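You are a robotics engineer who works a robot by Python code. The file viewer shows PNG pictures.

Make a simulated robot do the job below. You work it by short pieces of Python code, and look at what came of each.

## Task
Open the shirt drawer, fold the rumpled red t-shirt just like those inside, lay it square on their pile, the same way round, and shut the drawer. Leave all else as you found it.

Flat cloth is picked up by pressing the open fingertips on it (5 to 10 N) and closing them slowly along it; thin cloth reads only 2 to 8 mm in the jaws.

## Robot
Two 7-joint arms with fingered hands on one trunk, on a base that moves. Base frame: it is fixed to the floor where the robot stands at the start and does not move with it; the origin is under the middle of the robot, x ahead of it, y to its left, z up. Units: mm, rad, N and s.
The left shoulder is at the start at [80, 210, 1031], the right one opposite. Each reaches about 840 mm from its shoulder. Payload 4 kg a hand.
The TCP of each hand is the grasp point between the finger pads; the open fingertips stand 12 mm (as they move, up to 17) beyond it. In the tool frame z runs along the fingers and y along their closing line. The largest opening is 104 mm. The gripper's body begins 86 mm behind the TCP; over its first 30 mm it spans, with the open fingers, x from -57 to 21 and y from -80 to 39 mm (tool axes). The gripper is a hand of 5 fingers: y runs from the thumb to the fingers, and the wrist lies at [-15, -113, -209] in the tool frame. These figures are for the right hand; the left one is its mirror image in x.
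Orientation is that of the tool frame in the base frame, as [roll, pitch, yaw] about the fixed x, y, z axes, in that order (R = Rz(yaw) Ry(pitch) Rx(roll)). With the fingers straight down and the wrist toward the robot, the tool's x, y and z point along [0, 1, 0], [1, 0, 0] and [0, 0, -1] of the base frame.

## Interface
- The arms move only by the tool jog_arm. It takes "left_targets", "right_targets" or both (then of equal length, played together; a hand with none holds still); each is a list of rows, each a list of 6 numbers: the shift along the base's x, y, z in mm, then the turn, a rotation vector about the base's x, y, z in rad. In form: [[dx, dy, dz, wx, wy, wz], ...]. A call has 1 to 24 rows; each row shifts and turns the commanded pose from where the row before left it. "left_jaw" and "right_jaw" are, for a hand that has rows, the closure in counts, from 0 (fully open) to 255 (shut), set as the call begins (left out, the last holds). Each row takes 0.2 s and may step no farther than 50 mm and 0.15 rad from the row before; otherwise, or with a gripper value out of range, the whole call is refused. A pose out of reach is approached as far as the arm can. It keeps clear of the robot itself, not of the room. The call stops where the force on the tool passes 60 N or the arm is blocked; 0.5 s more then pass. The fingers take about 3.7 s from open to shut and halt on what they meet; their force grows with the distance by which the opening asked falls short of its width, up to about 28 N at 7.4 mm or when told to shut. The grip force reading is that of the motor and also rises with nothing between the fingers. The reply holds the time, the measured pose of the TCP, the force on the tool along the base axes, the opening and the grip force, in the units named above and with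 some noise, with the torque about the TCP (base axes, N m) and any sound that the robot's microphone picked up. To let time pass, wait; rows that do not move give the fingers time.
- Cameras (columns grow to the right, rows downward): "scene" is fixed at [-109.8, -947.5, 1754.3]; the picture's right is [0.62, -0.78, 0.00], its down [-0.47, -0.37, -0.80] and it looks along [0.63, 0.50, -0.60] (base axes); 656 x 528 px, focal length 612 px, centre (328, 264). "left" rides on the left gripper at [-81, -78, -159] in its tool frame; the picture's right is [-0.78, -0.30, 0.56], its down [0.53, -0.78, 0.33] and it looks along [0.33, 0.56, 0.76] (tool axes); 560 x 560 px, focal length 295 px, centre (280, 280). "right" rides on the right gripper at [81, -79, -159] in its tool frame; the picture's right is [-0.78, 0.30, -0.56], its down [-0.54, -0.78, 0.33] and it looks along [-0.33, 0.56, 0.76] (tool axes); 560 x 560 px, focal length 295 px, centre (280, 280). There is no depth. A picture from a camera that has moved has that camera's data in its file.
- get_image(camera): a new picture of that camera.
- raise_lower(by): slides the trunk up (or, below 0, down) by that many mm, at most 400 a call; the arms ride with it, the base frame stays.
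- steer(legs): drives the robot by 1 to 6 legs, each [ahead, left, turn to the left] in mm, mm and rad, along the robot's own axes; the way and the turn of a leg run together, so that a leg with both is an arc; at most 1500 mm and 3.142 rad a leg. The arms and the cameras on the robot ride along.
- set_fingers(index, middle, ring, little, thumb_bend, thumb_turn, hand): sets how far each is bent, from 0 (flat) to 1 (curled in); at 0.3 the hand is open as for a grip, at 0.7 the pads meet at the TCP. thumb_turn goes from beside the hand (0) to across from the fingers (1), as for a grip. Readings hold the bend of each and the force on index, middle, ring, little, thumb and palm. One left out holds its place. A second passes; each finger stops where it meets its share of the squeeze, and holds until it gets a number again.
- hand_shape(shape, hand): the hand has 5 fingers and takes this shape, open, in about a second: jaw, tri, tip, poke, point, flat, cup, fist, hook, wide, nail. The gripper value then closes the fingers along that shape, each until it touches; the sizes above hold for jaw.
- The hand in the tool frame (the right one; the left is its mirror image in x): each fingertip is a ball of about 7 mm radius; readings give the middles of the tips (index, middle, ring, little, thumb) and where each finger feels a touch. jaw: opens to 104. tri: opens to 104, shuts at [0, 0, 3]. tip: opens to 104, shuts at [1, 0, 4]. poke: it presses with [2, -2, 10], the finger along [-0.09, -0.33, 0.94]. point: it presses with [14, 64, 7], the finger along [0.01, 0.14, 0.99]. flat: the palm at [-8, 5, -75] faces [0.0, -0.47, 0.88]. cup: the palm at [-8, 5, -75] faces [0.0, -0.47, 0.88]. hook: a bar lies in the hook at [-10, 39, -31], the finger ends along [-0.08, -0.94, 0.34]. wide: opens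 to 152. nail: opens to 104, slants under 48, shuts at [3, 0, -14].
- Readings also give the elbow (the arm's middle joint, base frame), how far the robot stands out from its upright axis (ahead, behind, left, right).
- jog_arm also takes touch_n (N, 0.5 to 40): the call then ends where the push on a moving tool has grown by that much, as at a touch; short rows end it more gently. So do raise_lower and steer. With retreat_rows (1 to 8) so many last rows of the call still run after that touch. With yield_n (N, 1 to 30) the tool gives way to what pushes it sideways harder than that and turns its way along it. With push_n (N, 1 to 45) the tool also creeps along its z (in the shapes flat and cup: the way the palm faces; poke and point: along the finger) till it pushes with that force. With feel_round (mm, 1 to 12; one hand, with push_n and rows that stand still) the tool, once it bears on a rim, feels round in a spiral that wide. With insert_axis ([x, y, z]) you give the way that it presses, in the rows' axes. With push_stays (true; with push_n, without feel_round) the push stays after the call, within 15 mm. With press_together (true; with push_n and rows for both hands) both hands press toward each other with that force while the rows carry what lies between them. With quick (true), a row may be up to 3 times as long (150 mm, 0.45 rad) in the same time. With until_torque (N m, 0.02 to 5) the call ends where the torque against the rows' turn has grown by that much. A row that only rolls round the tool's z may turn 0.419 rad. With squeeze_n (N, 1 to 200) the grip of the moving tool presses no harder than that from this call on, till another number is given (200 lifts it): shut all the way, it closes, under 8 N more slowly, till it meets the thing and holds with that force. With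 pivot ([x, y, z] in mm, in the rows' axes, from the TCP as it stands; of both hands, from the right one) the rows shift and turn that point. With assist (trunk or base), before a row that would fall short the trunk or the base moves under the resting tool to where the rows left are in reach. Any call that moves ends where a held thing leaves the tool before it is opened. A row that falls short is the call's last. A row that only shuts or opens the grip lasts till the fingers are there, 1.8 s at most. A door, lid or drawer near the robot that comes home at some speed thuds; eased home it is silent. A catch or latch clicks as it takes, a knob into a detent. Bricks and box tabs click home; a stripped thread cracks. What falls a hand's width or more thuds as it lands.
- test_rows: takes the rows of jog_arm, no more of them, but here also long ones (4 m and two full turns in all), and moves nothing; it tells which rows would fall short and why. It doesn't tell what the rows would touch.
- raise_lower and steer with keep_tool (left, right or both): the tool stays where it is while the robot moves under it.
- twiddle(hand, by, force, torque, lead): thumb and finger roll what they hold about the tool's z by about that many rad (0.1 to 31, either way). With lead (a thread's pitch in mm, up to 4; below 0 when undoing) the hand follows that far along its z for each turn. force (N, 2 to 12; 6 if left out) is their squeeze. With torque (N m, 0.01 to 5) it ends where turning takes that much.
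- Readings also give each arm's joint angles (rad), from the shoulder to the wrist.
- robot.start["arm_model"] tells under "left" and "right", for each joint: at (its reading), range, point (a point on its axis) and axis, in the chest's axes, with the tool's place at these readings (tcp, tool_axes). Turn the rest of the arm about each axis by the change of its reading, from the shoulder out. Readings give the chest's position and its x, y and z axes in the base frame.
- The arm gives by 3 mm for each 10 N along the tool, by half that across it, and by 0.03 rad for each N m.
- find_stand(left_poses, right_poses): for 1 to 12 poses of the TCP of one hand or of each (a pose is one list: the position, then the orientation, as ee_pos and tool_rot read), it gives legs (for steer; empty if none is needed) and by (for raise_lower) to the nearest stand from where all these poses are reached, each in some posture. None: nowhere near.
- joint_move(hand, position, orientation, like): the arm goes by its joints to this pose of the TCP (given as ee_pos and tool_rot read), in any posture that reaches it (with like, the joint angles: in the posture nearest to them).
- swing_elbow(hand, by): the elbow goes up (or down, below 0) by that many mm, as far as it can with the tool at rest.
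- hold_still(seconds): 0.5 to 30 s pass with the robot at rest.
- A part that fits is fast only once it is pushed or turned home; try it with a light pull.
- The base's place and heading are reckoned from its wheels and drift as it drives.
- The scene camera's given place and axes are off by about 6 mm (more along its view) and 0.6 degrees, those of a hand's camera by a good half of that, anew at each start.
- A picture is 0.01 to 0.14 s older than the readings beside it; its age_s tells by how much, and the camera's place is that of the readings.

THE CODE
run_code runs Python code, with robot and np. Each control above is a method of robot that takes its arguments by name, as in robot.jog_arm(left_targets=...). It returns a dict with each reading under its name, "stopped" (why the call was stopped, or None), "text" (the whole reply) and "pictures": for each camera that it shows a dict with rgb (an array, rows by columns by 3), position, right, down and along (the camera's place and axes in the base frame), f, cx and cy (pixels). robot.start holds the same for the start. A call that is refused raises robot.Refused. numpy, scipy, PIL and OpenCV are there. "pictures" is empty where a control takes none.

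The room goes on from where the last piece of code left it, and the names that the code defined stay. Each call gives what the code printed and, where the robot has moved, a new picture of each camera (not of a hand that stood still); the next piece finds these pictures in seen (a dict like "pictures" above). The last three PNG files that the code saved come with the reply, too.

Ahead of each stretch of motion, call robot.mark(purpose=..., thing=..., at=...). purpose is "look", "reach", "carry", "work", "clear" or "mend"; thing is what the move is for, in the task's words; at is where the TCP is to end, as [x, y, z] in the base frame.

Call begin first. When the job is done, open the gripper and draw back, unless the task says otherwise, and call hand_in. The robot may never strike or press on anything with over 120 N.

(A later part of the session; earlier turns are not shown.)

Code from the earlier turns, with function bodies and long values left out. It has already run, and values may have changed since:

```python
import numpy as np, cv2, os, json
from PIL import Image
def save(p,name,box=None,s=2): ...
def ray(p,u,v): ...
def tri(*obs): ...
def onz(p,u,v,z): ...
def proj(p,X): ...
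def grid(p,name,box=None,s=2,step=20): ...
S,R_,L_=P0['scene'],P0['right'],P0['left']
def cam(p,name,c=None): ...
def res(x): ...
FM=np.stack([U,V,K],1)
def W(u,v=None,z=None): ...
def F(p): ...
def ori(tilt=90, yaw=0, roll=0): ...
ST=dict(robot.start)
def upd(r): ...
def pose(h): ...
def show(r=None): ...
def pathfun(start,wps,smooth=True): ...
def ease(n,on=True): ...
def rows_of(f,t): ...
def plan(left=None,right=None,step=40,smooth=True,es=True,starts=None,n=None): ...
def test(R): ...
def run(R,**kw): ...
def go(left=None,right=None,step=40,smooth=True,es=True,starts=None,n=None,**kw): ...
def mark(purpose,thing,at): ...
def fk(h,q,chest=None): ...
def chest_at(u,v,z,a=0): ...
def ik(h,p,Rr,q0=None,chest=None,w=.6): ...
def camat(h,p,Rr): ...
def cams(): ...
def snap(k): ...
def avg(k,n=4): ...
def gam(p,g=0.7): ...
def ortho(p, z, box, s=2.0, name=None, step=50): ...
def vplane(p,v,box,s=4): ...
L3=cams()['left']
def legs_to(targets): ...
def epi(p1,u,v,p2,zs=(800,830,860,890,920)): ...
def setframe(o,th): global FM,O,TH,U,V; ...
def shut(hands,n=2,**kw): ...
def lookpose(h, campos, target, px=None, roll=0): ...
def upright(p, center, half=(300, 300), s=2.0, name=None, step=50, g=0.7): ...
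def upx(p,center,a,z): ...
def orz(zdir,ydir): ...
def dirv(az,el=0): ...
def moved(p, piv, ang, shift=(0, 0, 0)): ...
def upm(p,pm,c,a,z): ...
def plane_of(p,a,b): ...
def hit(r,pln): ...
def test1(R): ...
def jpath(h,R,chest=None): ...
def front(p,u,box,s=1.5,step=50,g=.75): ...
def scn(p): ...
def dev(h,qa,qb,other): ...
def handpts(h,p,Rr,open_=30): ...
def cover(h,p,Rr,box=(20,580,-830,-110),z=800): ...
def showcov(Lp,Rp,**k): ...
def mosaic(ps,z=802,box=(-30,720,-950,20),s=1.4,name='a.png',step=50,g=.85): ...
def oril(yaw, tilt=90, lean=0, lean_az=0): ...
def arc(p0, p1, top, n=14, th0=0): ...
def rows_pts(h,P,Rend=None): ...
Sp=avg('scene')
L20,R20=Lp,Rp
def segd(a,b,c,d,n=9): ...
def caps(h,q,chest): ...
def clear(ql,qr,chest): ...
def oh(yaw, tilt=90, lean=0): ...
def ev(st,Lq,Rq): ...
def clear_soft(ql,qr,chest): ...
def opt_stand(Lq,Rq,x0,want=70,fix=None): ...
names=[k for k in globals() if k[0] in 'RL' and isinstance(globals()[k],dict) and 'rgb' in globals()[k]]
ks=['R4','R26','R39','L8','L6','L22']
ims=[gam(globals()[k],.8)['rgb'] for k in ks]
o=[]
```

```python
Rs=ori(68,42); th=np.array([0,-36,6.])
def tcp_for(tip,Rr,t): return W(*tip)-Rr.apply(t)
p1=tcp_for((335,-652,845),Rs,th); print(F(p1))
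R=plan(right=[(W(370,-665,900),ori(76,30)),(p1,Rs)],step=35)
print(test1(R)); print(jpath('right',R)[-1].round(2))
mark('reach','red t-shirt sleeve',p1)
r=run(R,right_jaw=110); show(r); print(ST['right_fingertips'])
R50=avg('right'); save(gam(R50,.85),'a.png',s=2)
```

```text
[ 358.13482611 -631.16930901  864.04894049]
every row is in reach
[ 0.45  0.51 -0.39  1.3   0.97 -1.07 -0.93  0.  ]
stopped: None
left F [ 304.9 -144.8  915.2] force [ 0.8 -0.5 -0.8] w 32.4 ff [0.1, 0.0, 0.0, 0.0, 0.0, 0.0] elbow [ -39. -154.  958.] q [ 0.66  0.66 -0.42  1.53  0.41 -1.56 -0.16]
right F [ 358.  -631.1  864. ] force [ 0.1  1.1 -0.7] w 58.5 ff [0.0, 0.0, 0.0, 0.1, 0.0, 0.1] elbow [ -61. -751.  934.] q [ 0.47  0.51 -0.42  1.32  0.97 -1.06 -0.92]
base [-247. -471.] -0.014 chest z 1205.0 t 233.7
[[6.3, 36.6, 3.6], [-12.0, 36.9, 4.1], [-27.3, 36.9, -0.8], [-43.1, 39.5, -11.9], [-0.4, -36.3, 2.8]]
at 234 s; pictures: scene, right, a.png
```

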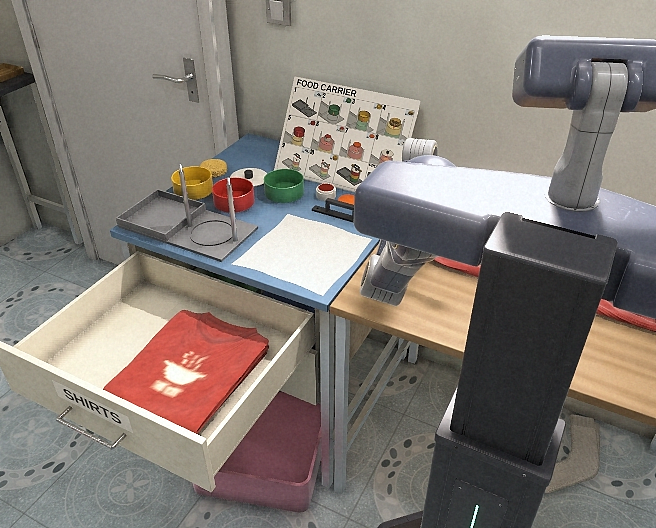

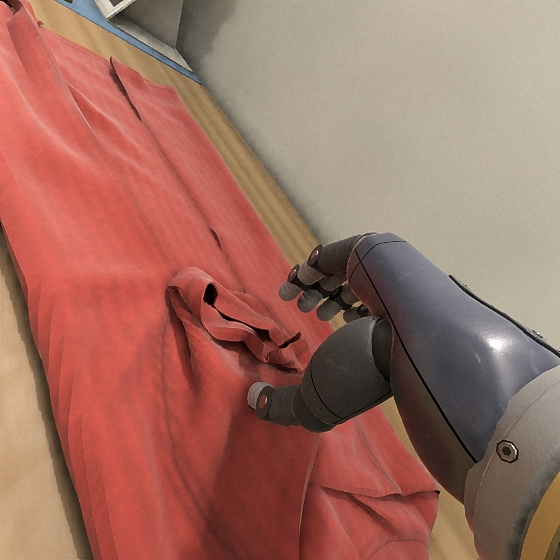

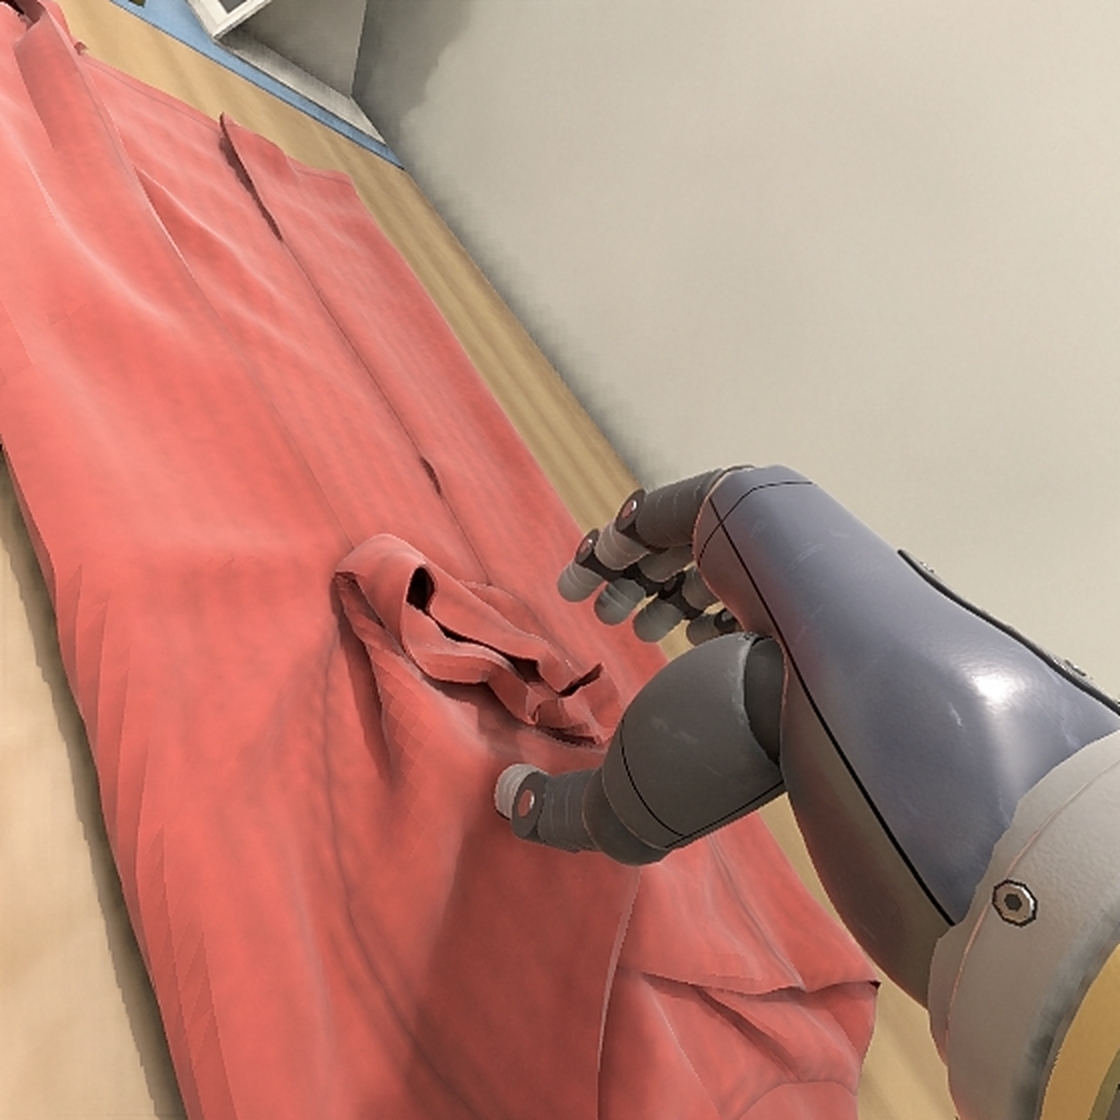

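```python
grid(gam(R50,.85),'a.png',box=(150,250,330,400),s=7,step=10)
```

```text
at 234 s; pictures: a.png
```

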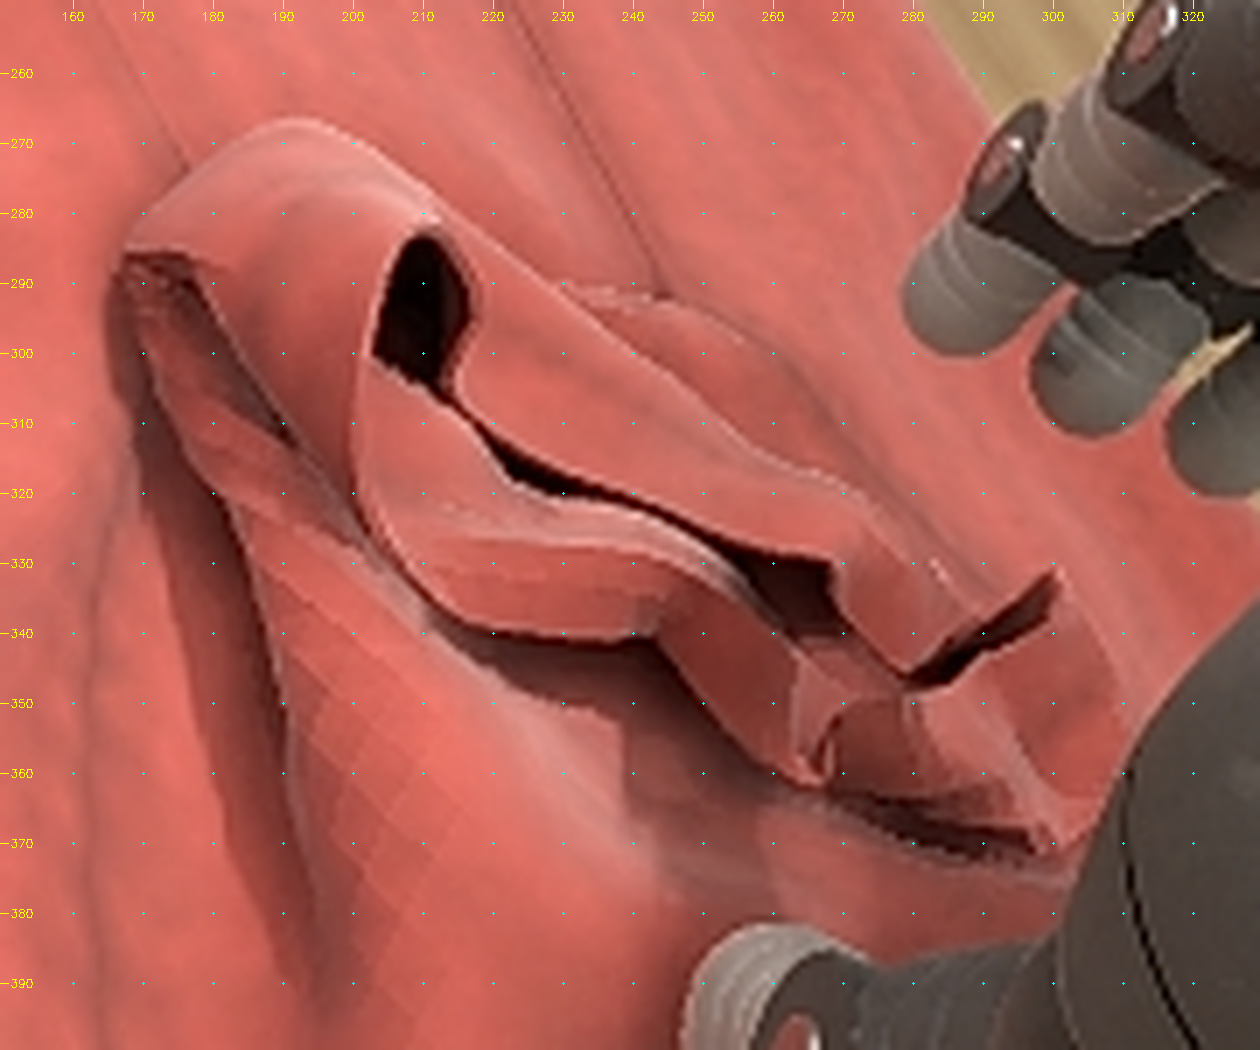

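```python
for nm,a,b in [('armpit far',(245,292),(98,286.5)),('corner2',(168,286),(19,366)),('notch',(214.5,305),(66,346.5)),('rim bottom',(214,338),(64,384.5)),('wave',(243,340.5),(114,357)),('crumple',(266,361),(139,361)),('slit top',(301,331),(162,309)),('slit bot',(280,347),(155,323)),('low rim',(268,330),(141,323))]:
    x,e=tri((R50,*a),(R20,*b)); print(nm,F(x).round(),e)
x,e=tri((R50,438,491),(R20,312,345)); print('far shoulder?',F(x).round(),e)
mosaic([R50],806,box=(150,650,-900,-80),s=1.6,name='b.png');
```

```text
armpit far [ 421. -564.  809.] [1.4, 1.4]
corner2 [ 333. -555.  821.] [2.5, 2.5]
notch [ 361. -577.  823.] [0.2, 0.2]
rim bottom [ 336. -599.  831.] [6.0, 6.0]
wave [ 369. -613.  823.] [1.2, 1.2]
crumple [ 375. -634.  827.] [0.2, 0.2]
slit top [ 425. -626.  836.] [0.3, 0.3]
slit bot [ 414. -628.  815.] [1.2, 1.2]
low rim [ 406. -614.  821.] [3.9, 3.9]
far shoulder? [ 480. -805.  830.] [2.7, 2.7]
at 234 s; pictures: b.png
```

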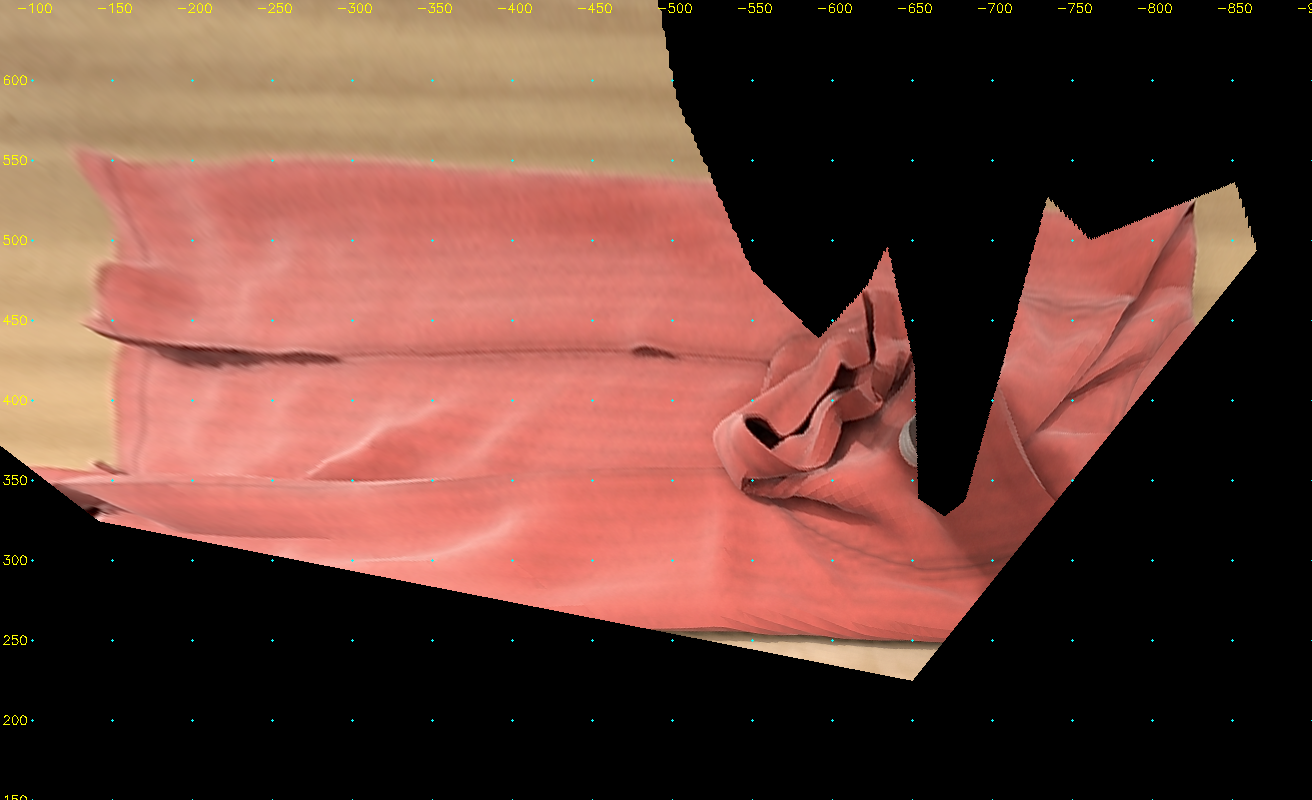

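```python
th=np.array([-.4,-36.3,2.8])
wp=[(tcp_for(t,Rs,th),Rs) for t in [(350,-634,821),(372,-613,819.5),(405,-582,821)]]
mark('work','red t-shirt sleeve',wp[-1][0])
r=go(right=wp,step=14); show(r)
R51=avg('right'); save(gam(R51,.85),'a.png',s=2)
```

```text
stopped: None
left F [ 304.7 -144.6  915.2] force [ 1.5 -0.7 -0.1] w 32.4 ff [0.1, 0.0, 0.1, 0.1, 0.0, 0.0] elbow [ -39. -154.  958.] q [ 0.66  0.66 -0.42  1.53  0.41 -1.56 -0.16]
right F [ 429.5 -559.5  837.3] force [-1.6  0.4 -0.1] w 59.7 ff [0.0, 0.1, 0.1, 0.1, 0.0, 0.0] elbow [   4. -733.  967.] q [ 0.21  0.72 -0.42  0.92  1.04 -0.82 -0.94]
base [-247. -471.] -0.014 chest z 1205.0 t 236.1
at 237 s; pictures: scene, right, a.png
```

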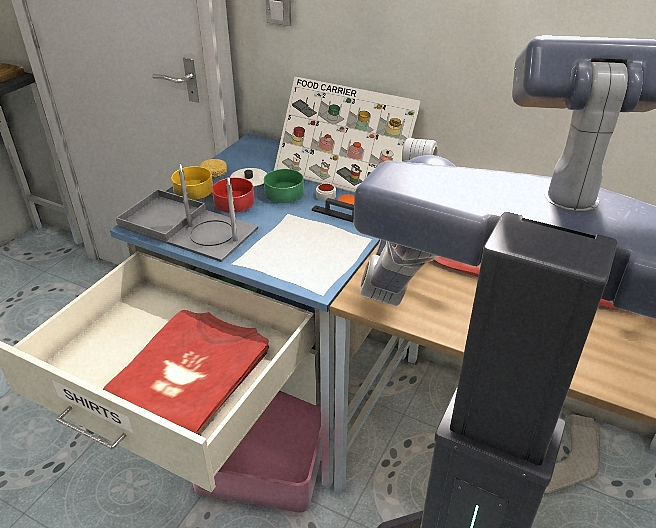

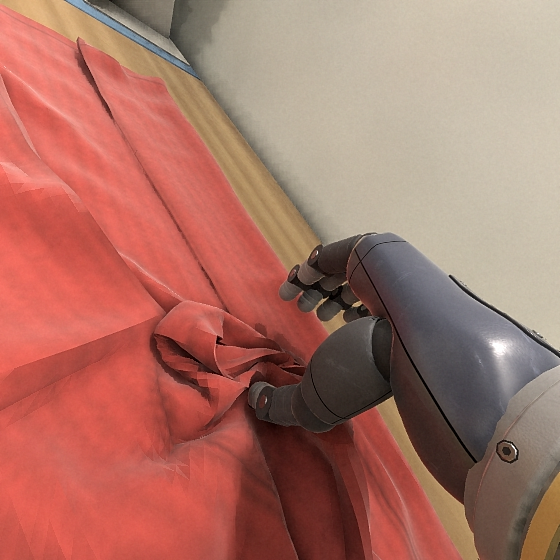

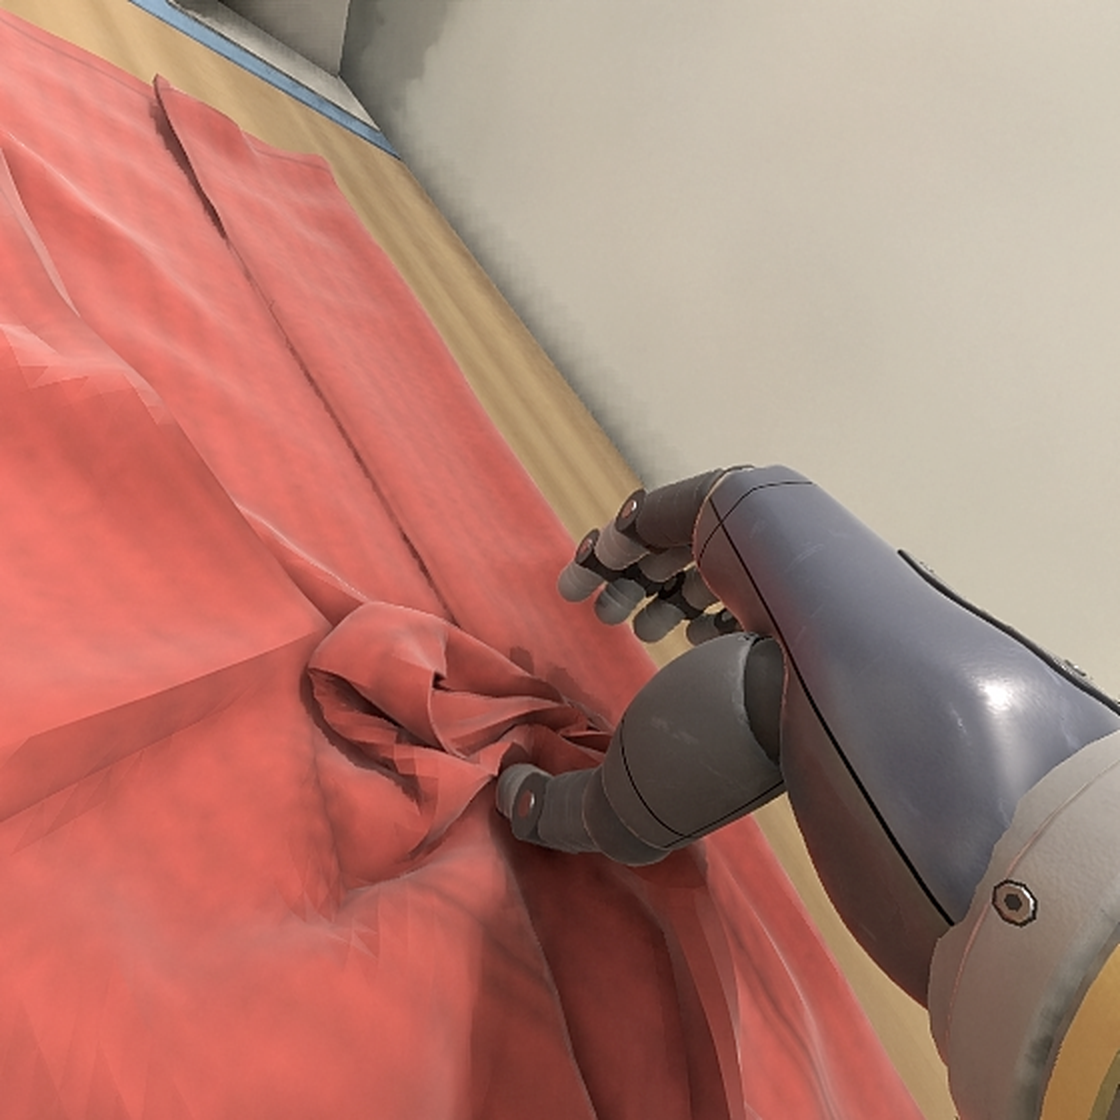

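```python
L51=avg('left'); S51=avg('scene')
a=mosaic([L51],806,box=(150,650,-900,-80),s=1.6,name=None); b=mosaic([R51],810,box=(150,650,-900,-80),s=1.6,name=None)
Image.fromarray(np.vstack([a,b])).save('b.png')
Image.fromarray(np.hstack([Sp['rgb'][220:380,400:656],S51['rgb'][220:380,400:656]])).resize((1536,480),Image.LANCZOS).save('a.png')
save(gam(L51,.85),'c.png',s=2)
```

```text
at 237 s; pictures: b.png, a.png, c.png
```

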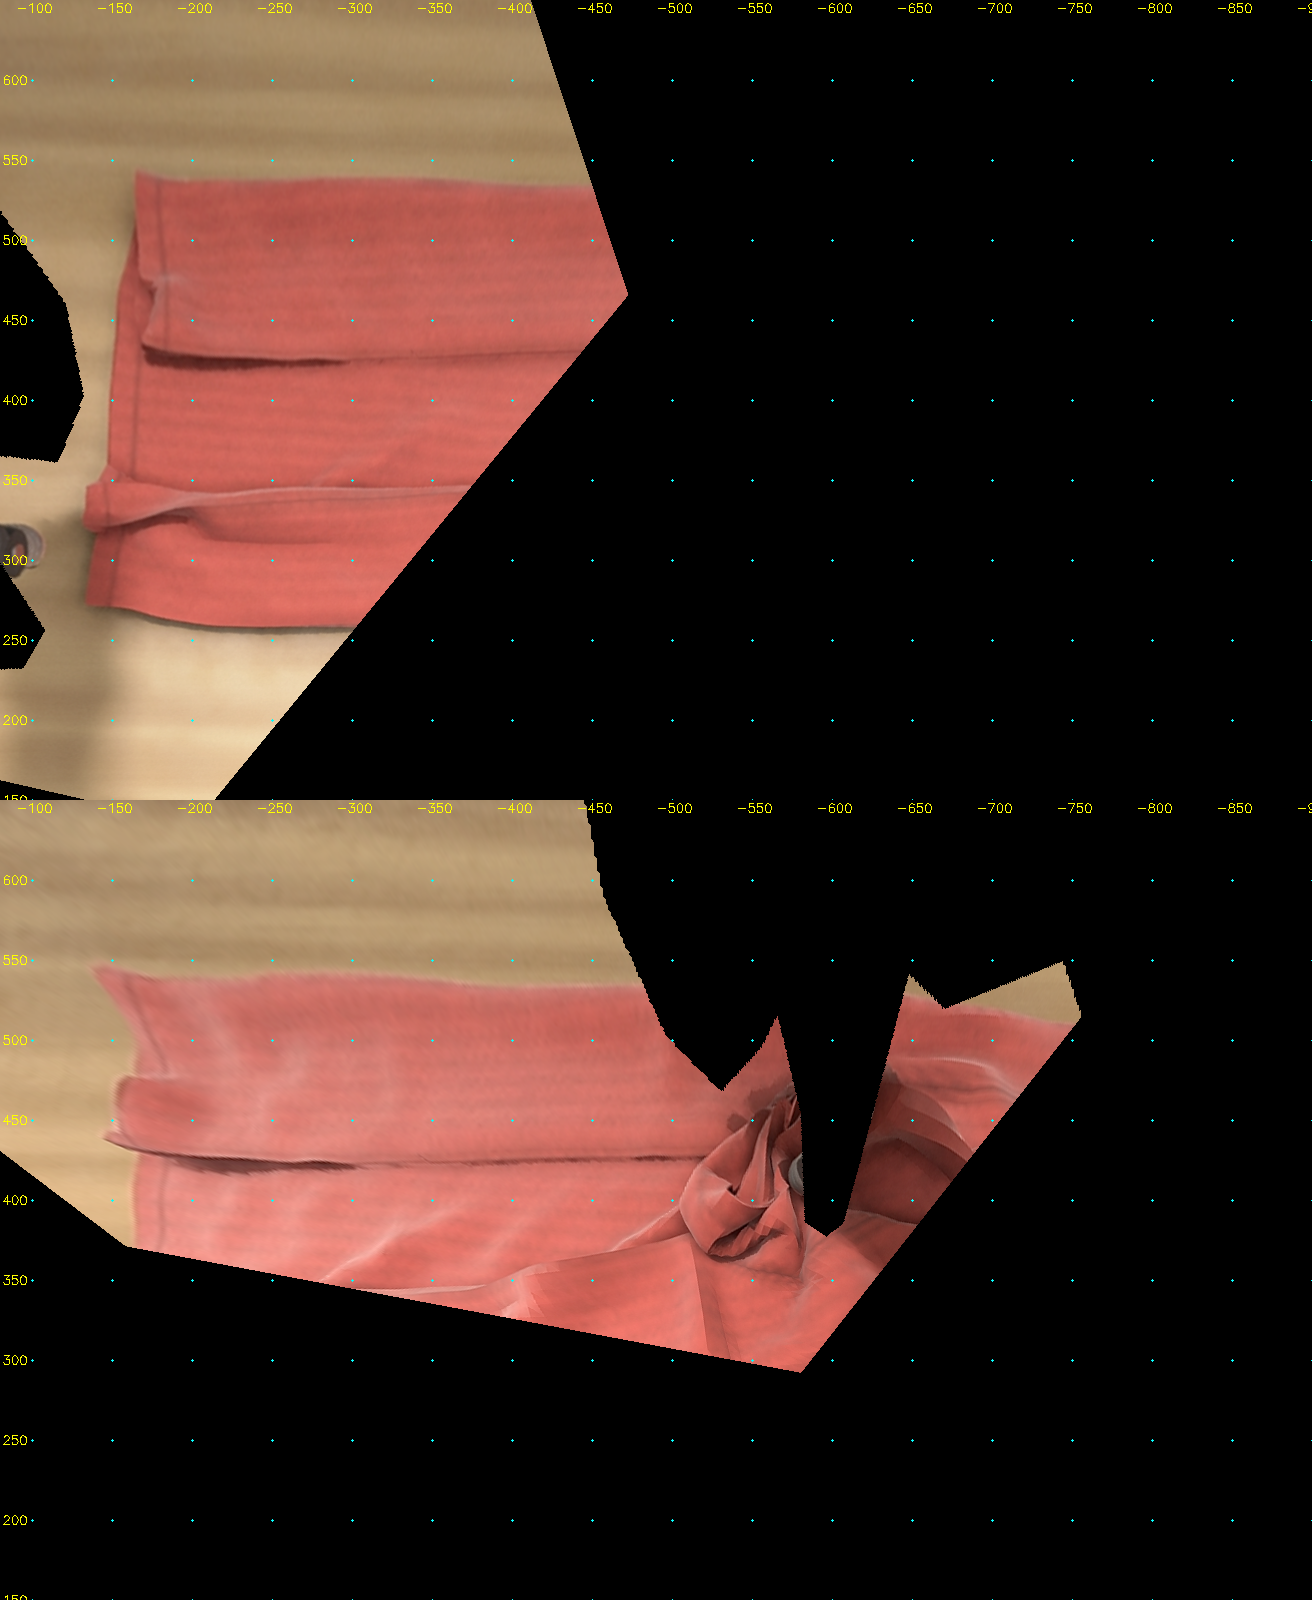

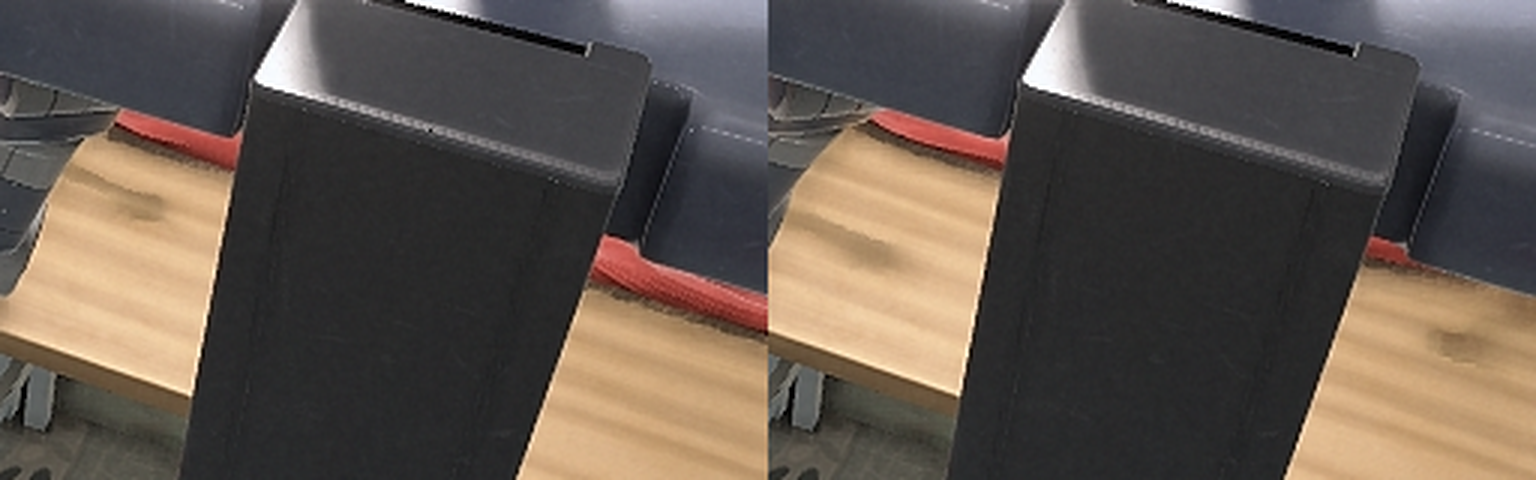

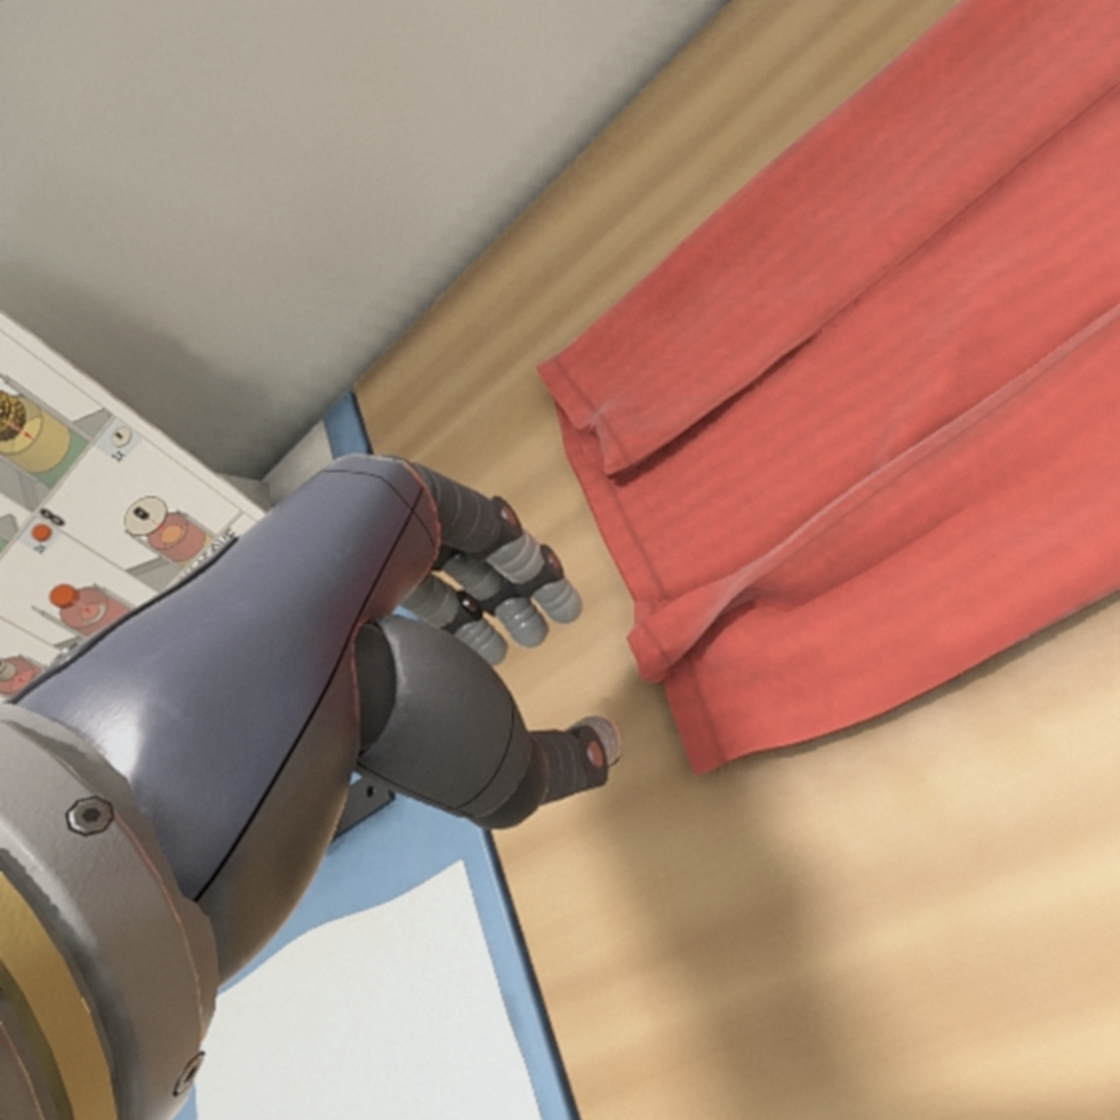

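```python
wp=[(tcp_for(t,Rs,th),Rs) for t in [(372,-613,819.5),(348,-636,819)]]
mark('mend','red t-shirt sleeve',wp[-1][0])
r=go(right=wp,step=14); show(r)
R52=avg('right'); save(gam(R52,.85),'a.png',s=2)
a=mosaic([R50],808,box=(150,650,-900,-80),s=1.6,name=None); b=mosaic([R52],808,box=(150,650,-900,-80),s=1.6,name=None)
Image.fromarray(np.vstack([a,b])).save('b.png')
```

```text
stopped: None
left F [ 304.8 -144.6  915.2] force [ 1.6 -3.2 -0.2] w 32.4 ff [0.0, 0.0, 0.1, 0.0, 0.0, 0.1] elbow [ -39. -154.  958.] q [ 0.66  0.66 -0.42  1.53  0.41 -1.56 -0.16]
right F [ 371.3 -613.9  835.1] force [1.1 1.  0.6] w 59.3 ff [0.0, 0.0, 0.0, 0.0, 0.0, 0.1] elbow [ -54. -745.  936.] q [ 0.4   0.52 -0.41  1.2   1.   -0.97 -0.97]
base [-247. -471.] -0.014 chest z 1205.0 t 238.4
at 238 s; pictures: scene, right, a.png, b.png
```

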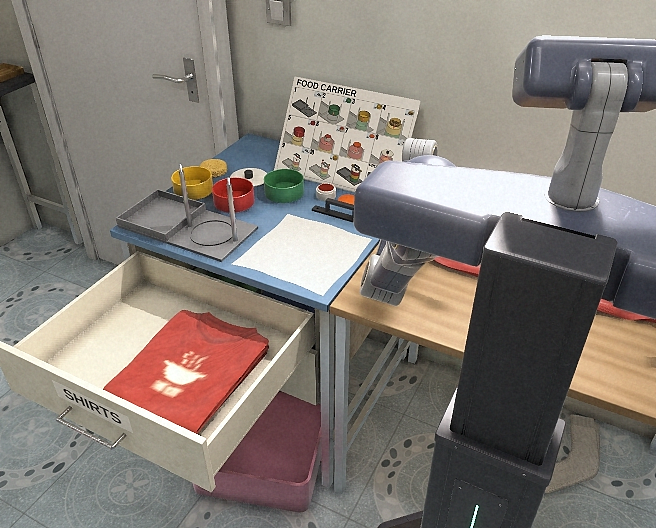

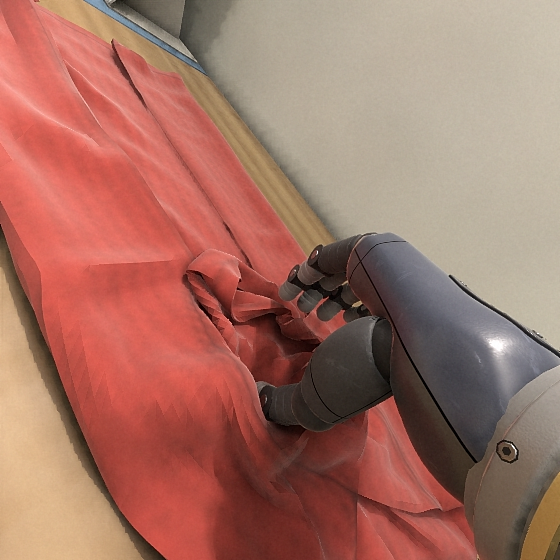

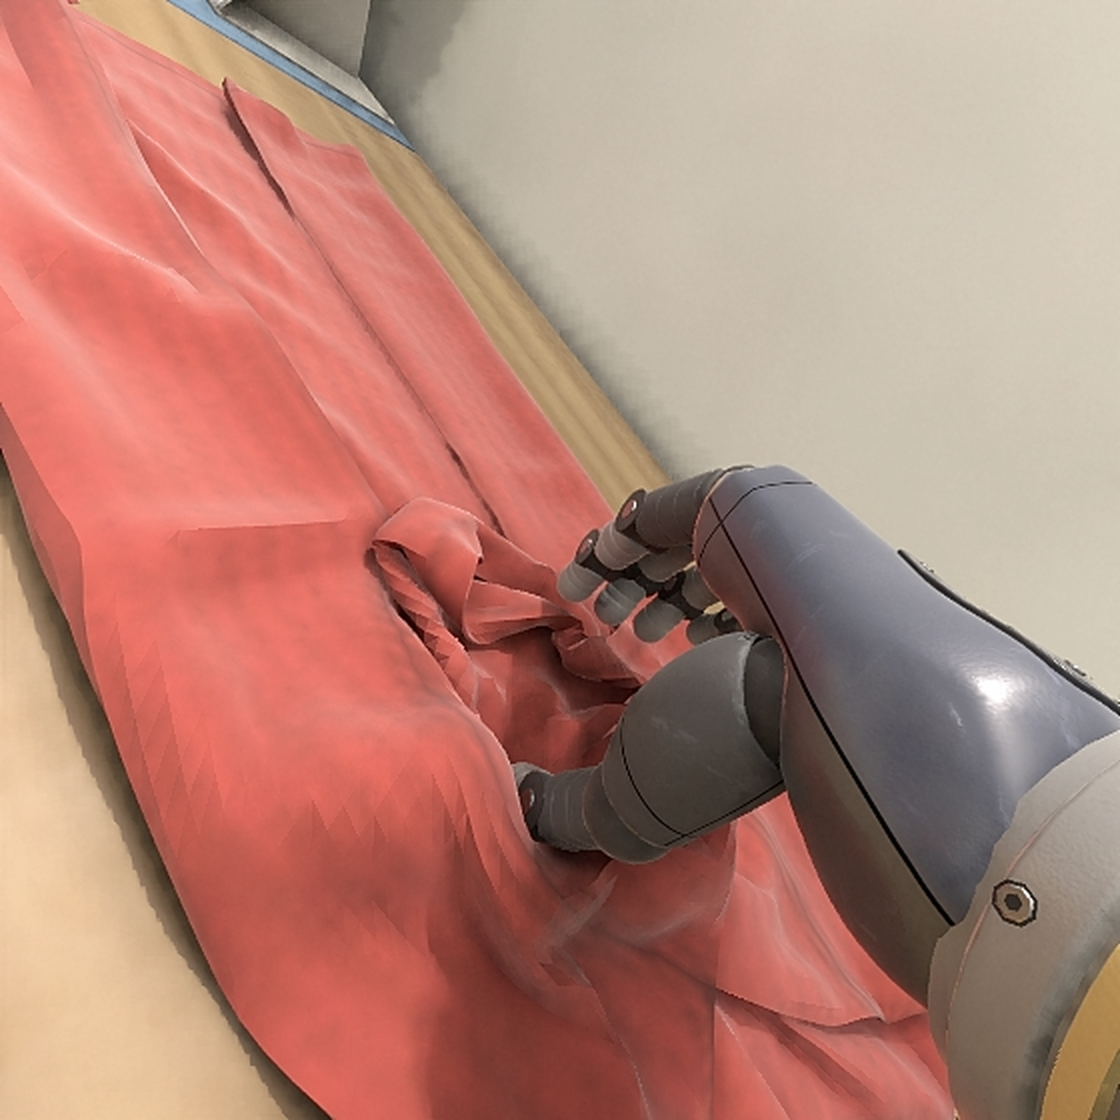

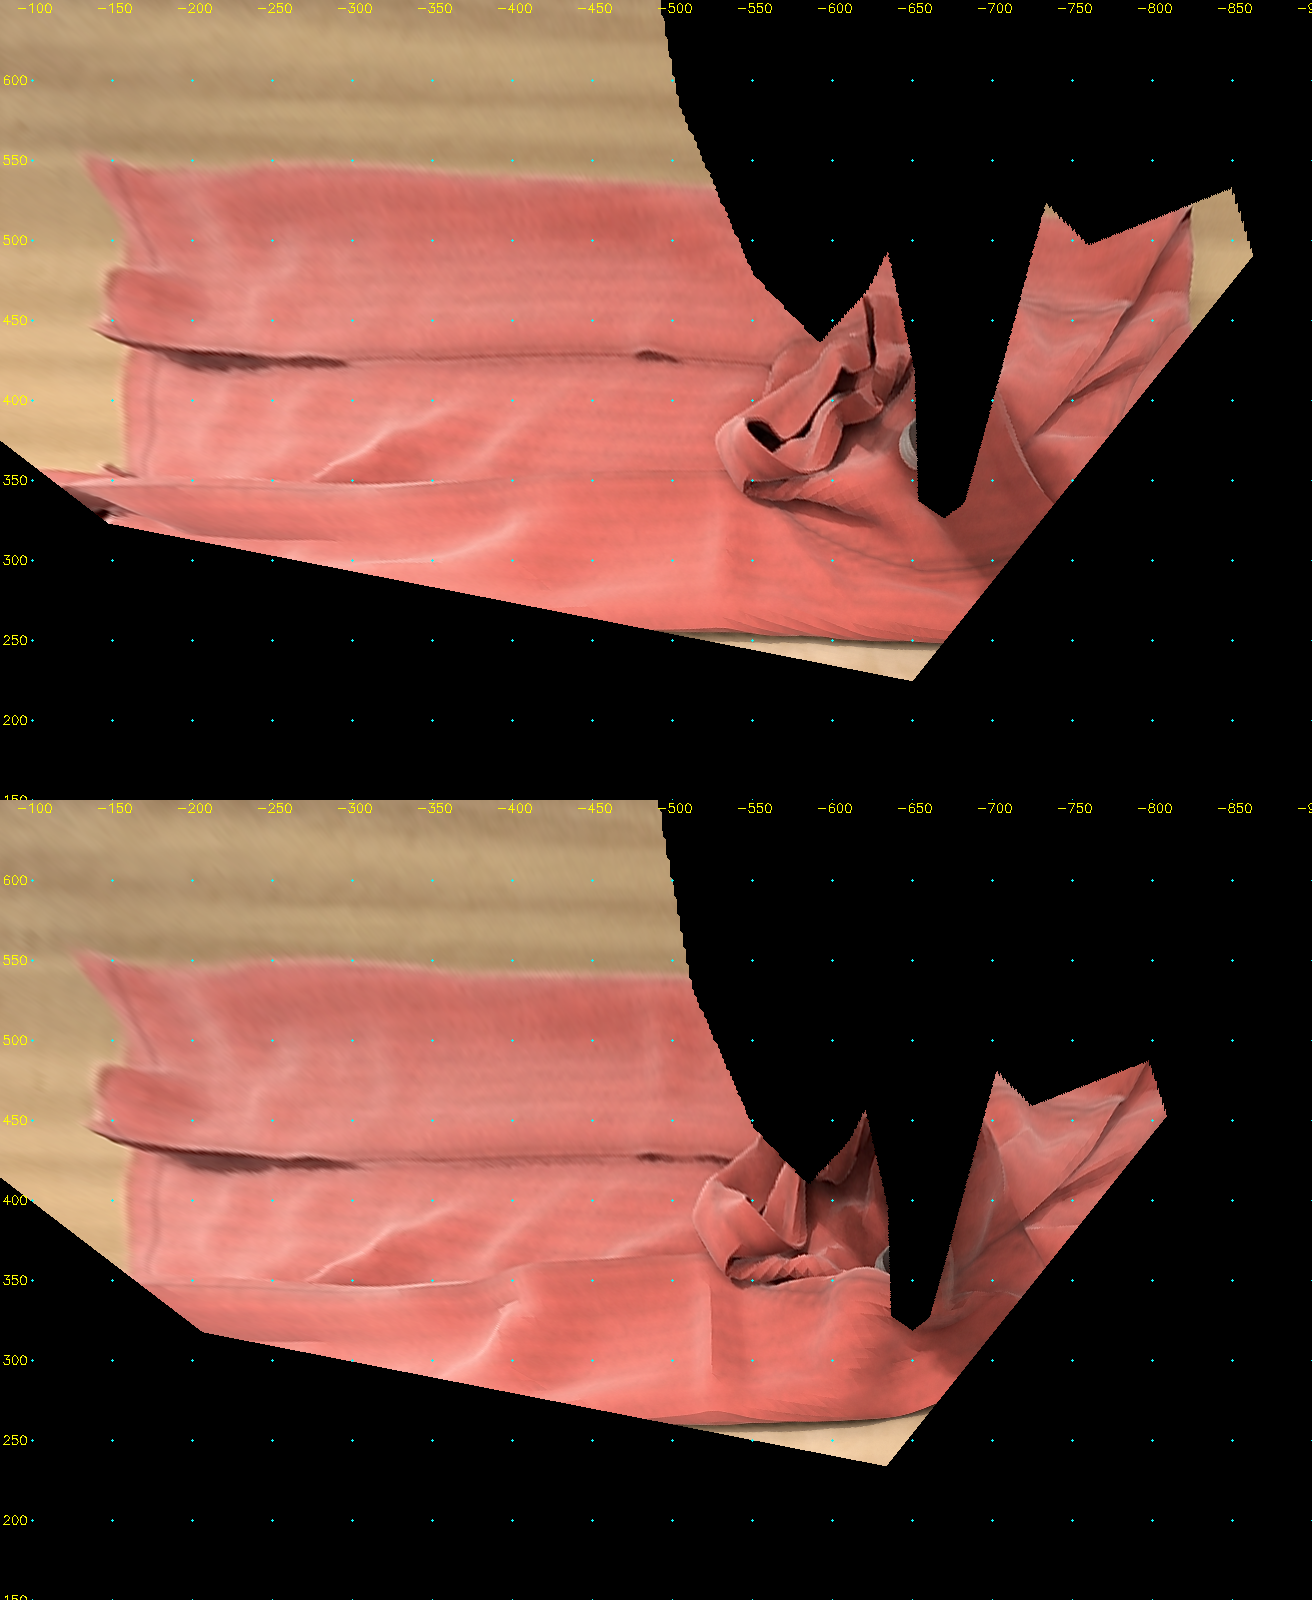

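```python
mark('mend','red t-shirt sleeve',W(390,-690,965))
r=go(right=[(W(380,-606,880),Rs),(W(390,-690,965),ori(93,5))],step=35); show(r)
R53=avg('right'); L53=avg('left'); save(gam(R53,.85),'a.png',s=2)
mosaic([L53,R53],808,box=(150,650,-900,-80),s=1.8,name='b.png');
```

```text
stopped: None
left F [ 304.7 -144.8  915.2] force [ 0.5 -1.2 -1.3] w 32.4 ff [0.0, 0.0, 0.0, 0.0, 0.0, 0.0] elbow [ -39. -154.  958.] q [ 0.66  0.66 -0.42  1.53  0.41 -1.56 -0.16]
right F [ 390.2 -690.7  965.5] force [0.1 2.6 0.6] w 60.5 ff [0.0, 0.0, 0.0, 0.0, 0.0, 0.1] elbow [  43. -766. 1013.] q [ 0.32  0.94 -0.45  1.26  0.37 -1.52  0.08]
base [-247. -471.] -0.014 chest z 1205.2 t 240.8
at 241 s; pictures: scene, right, a.png, b.png
```

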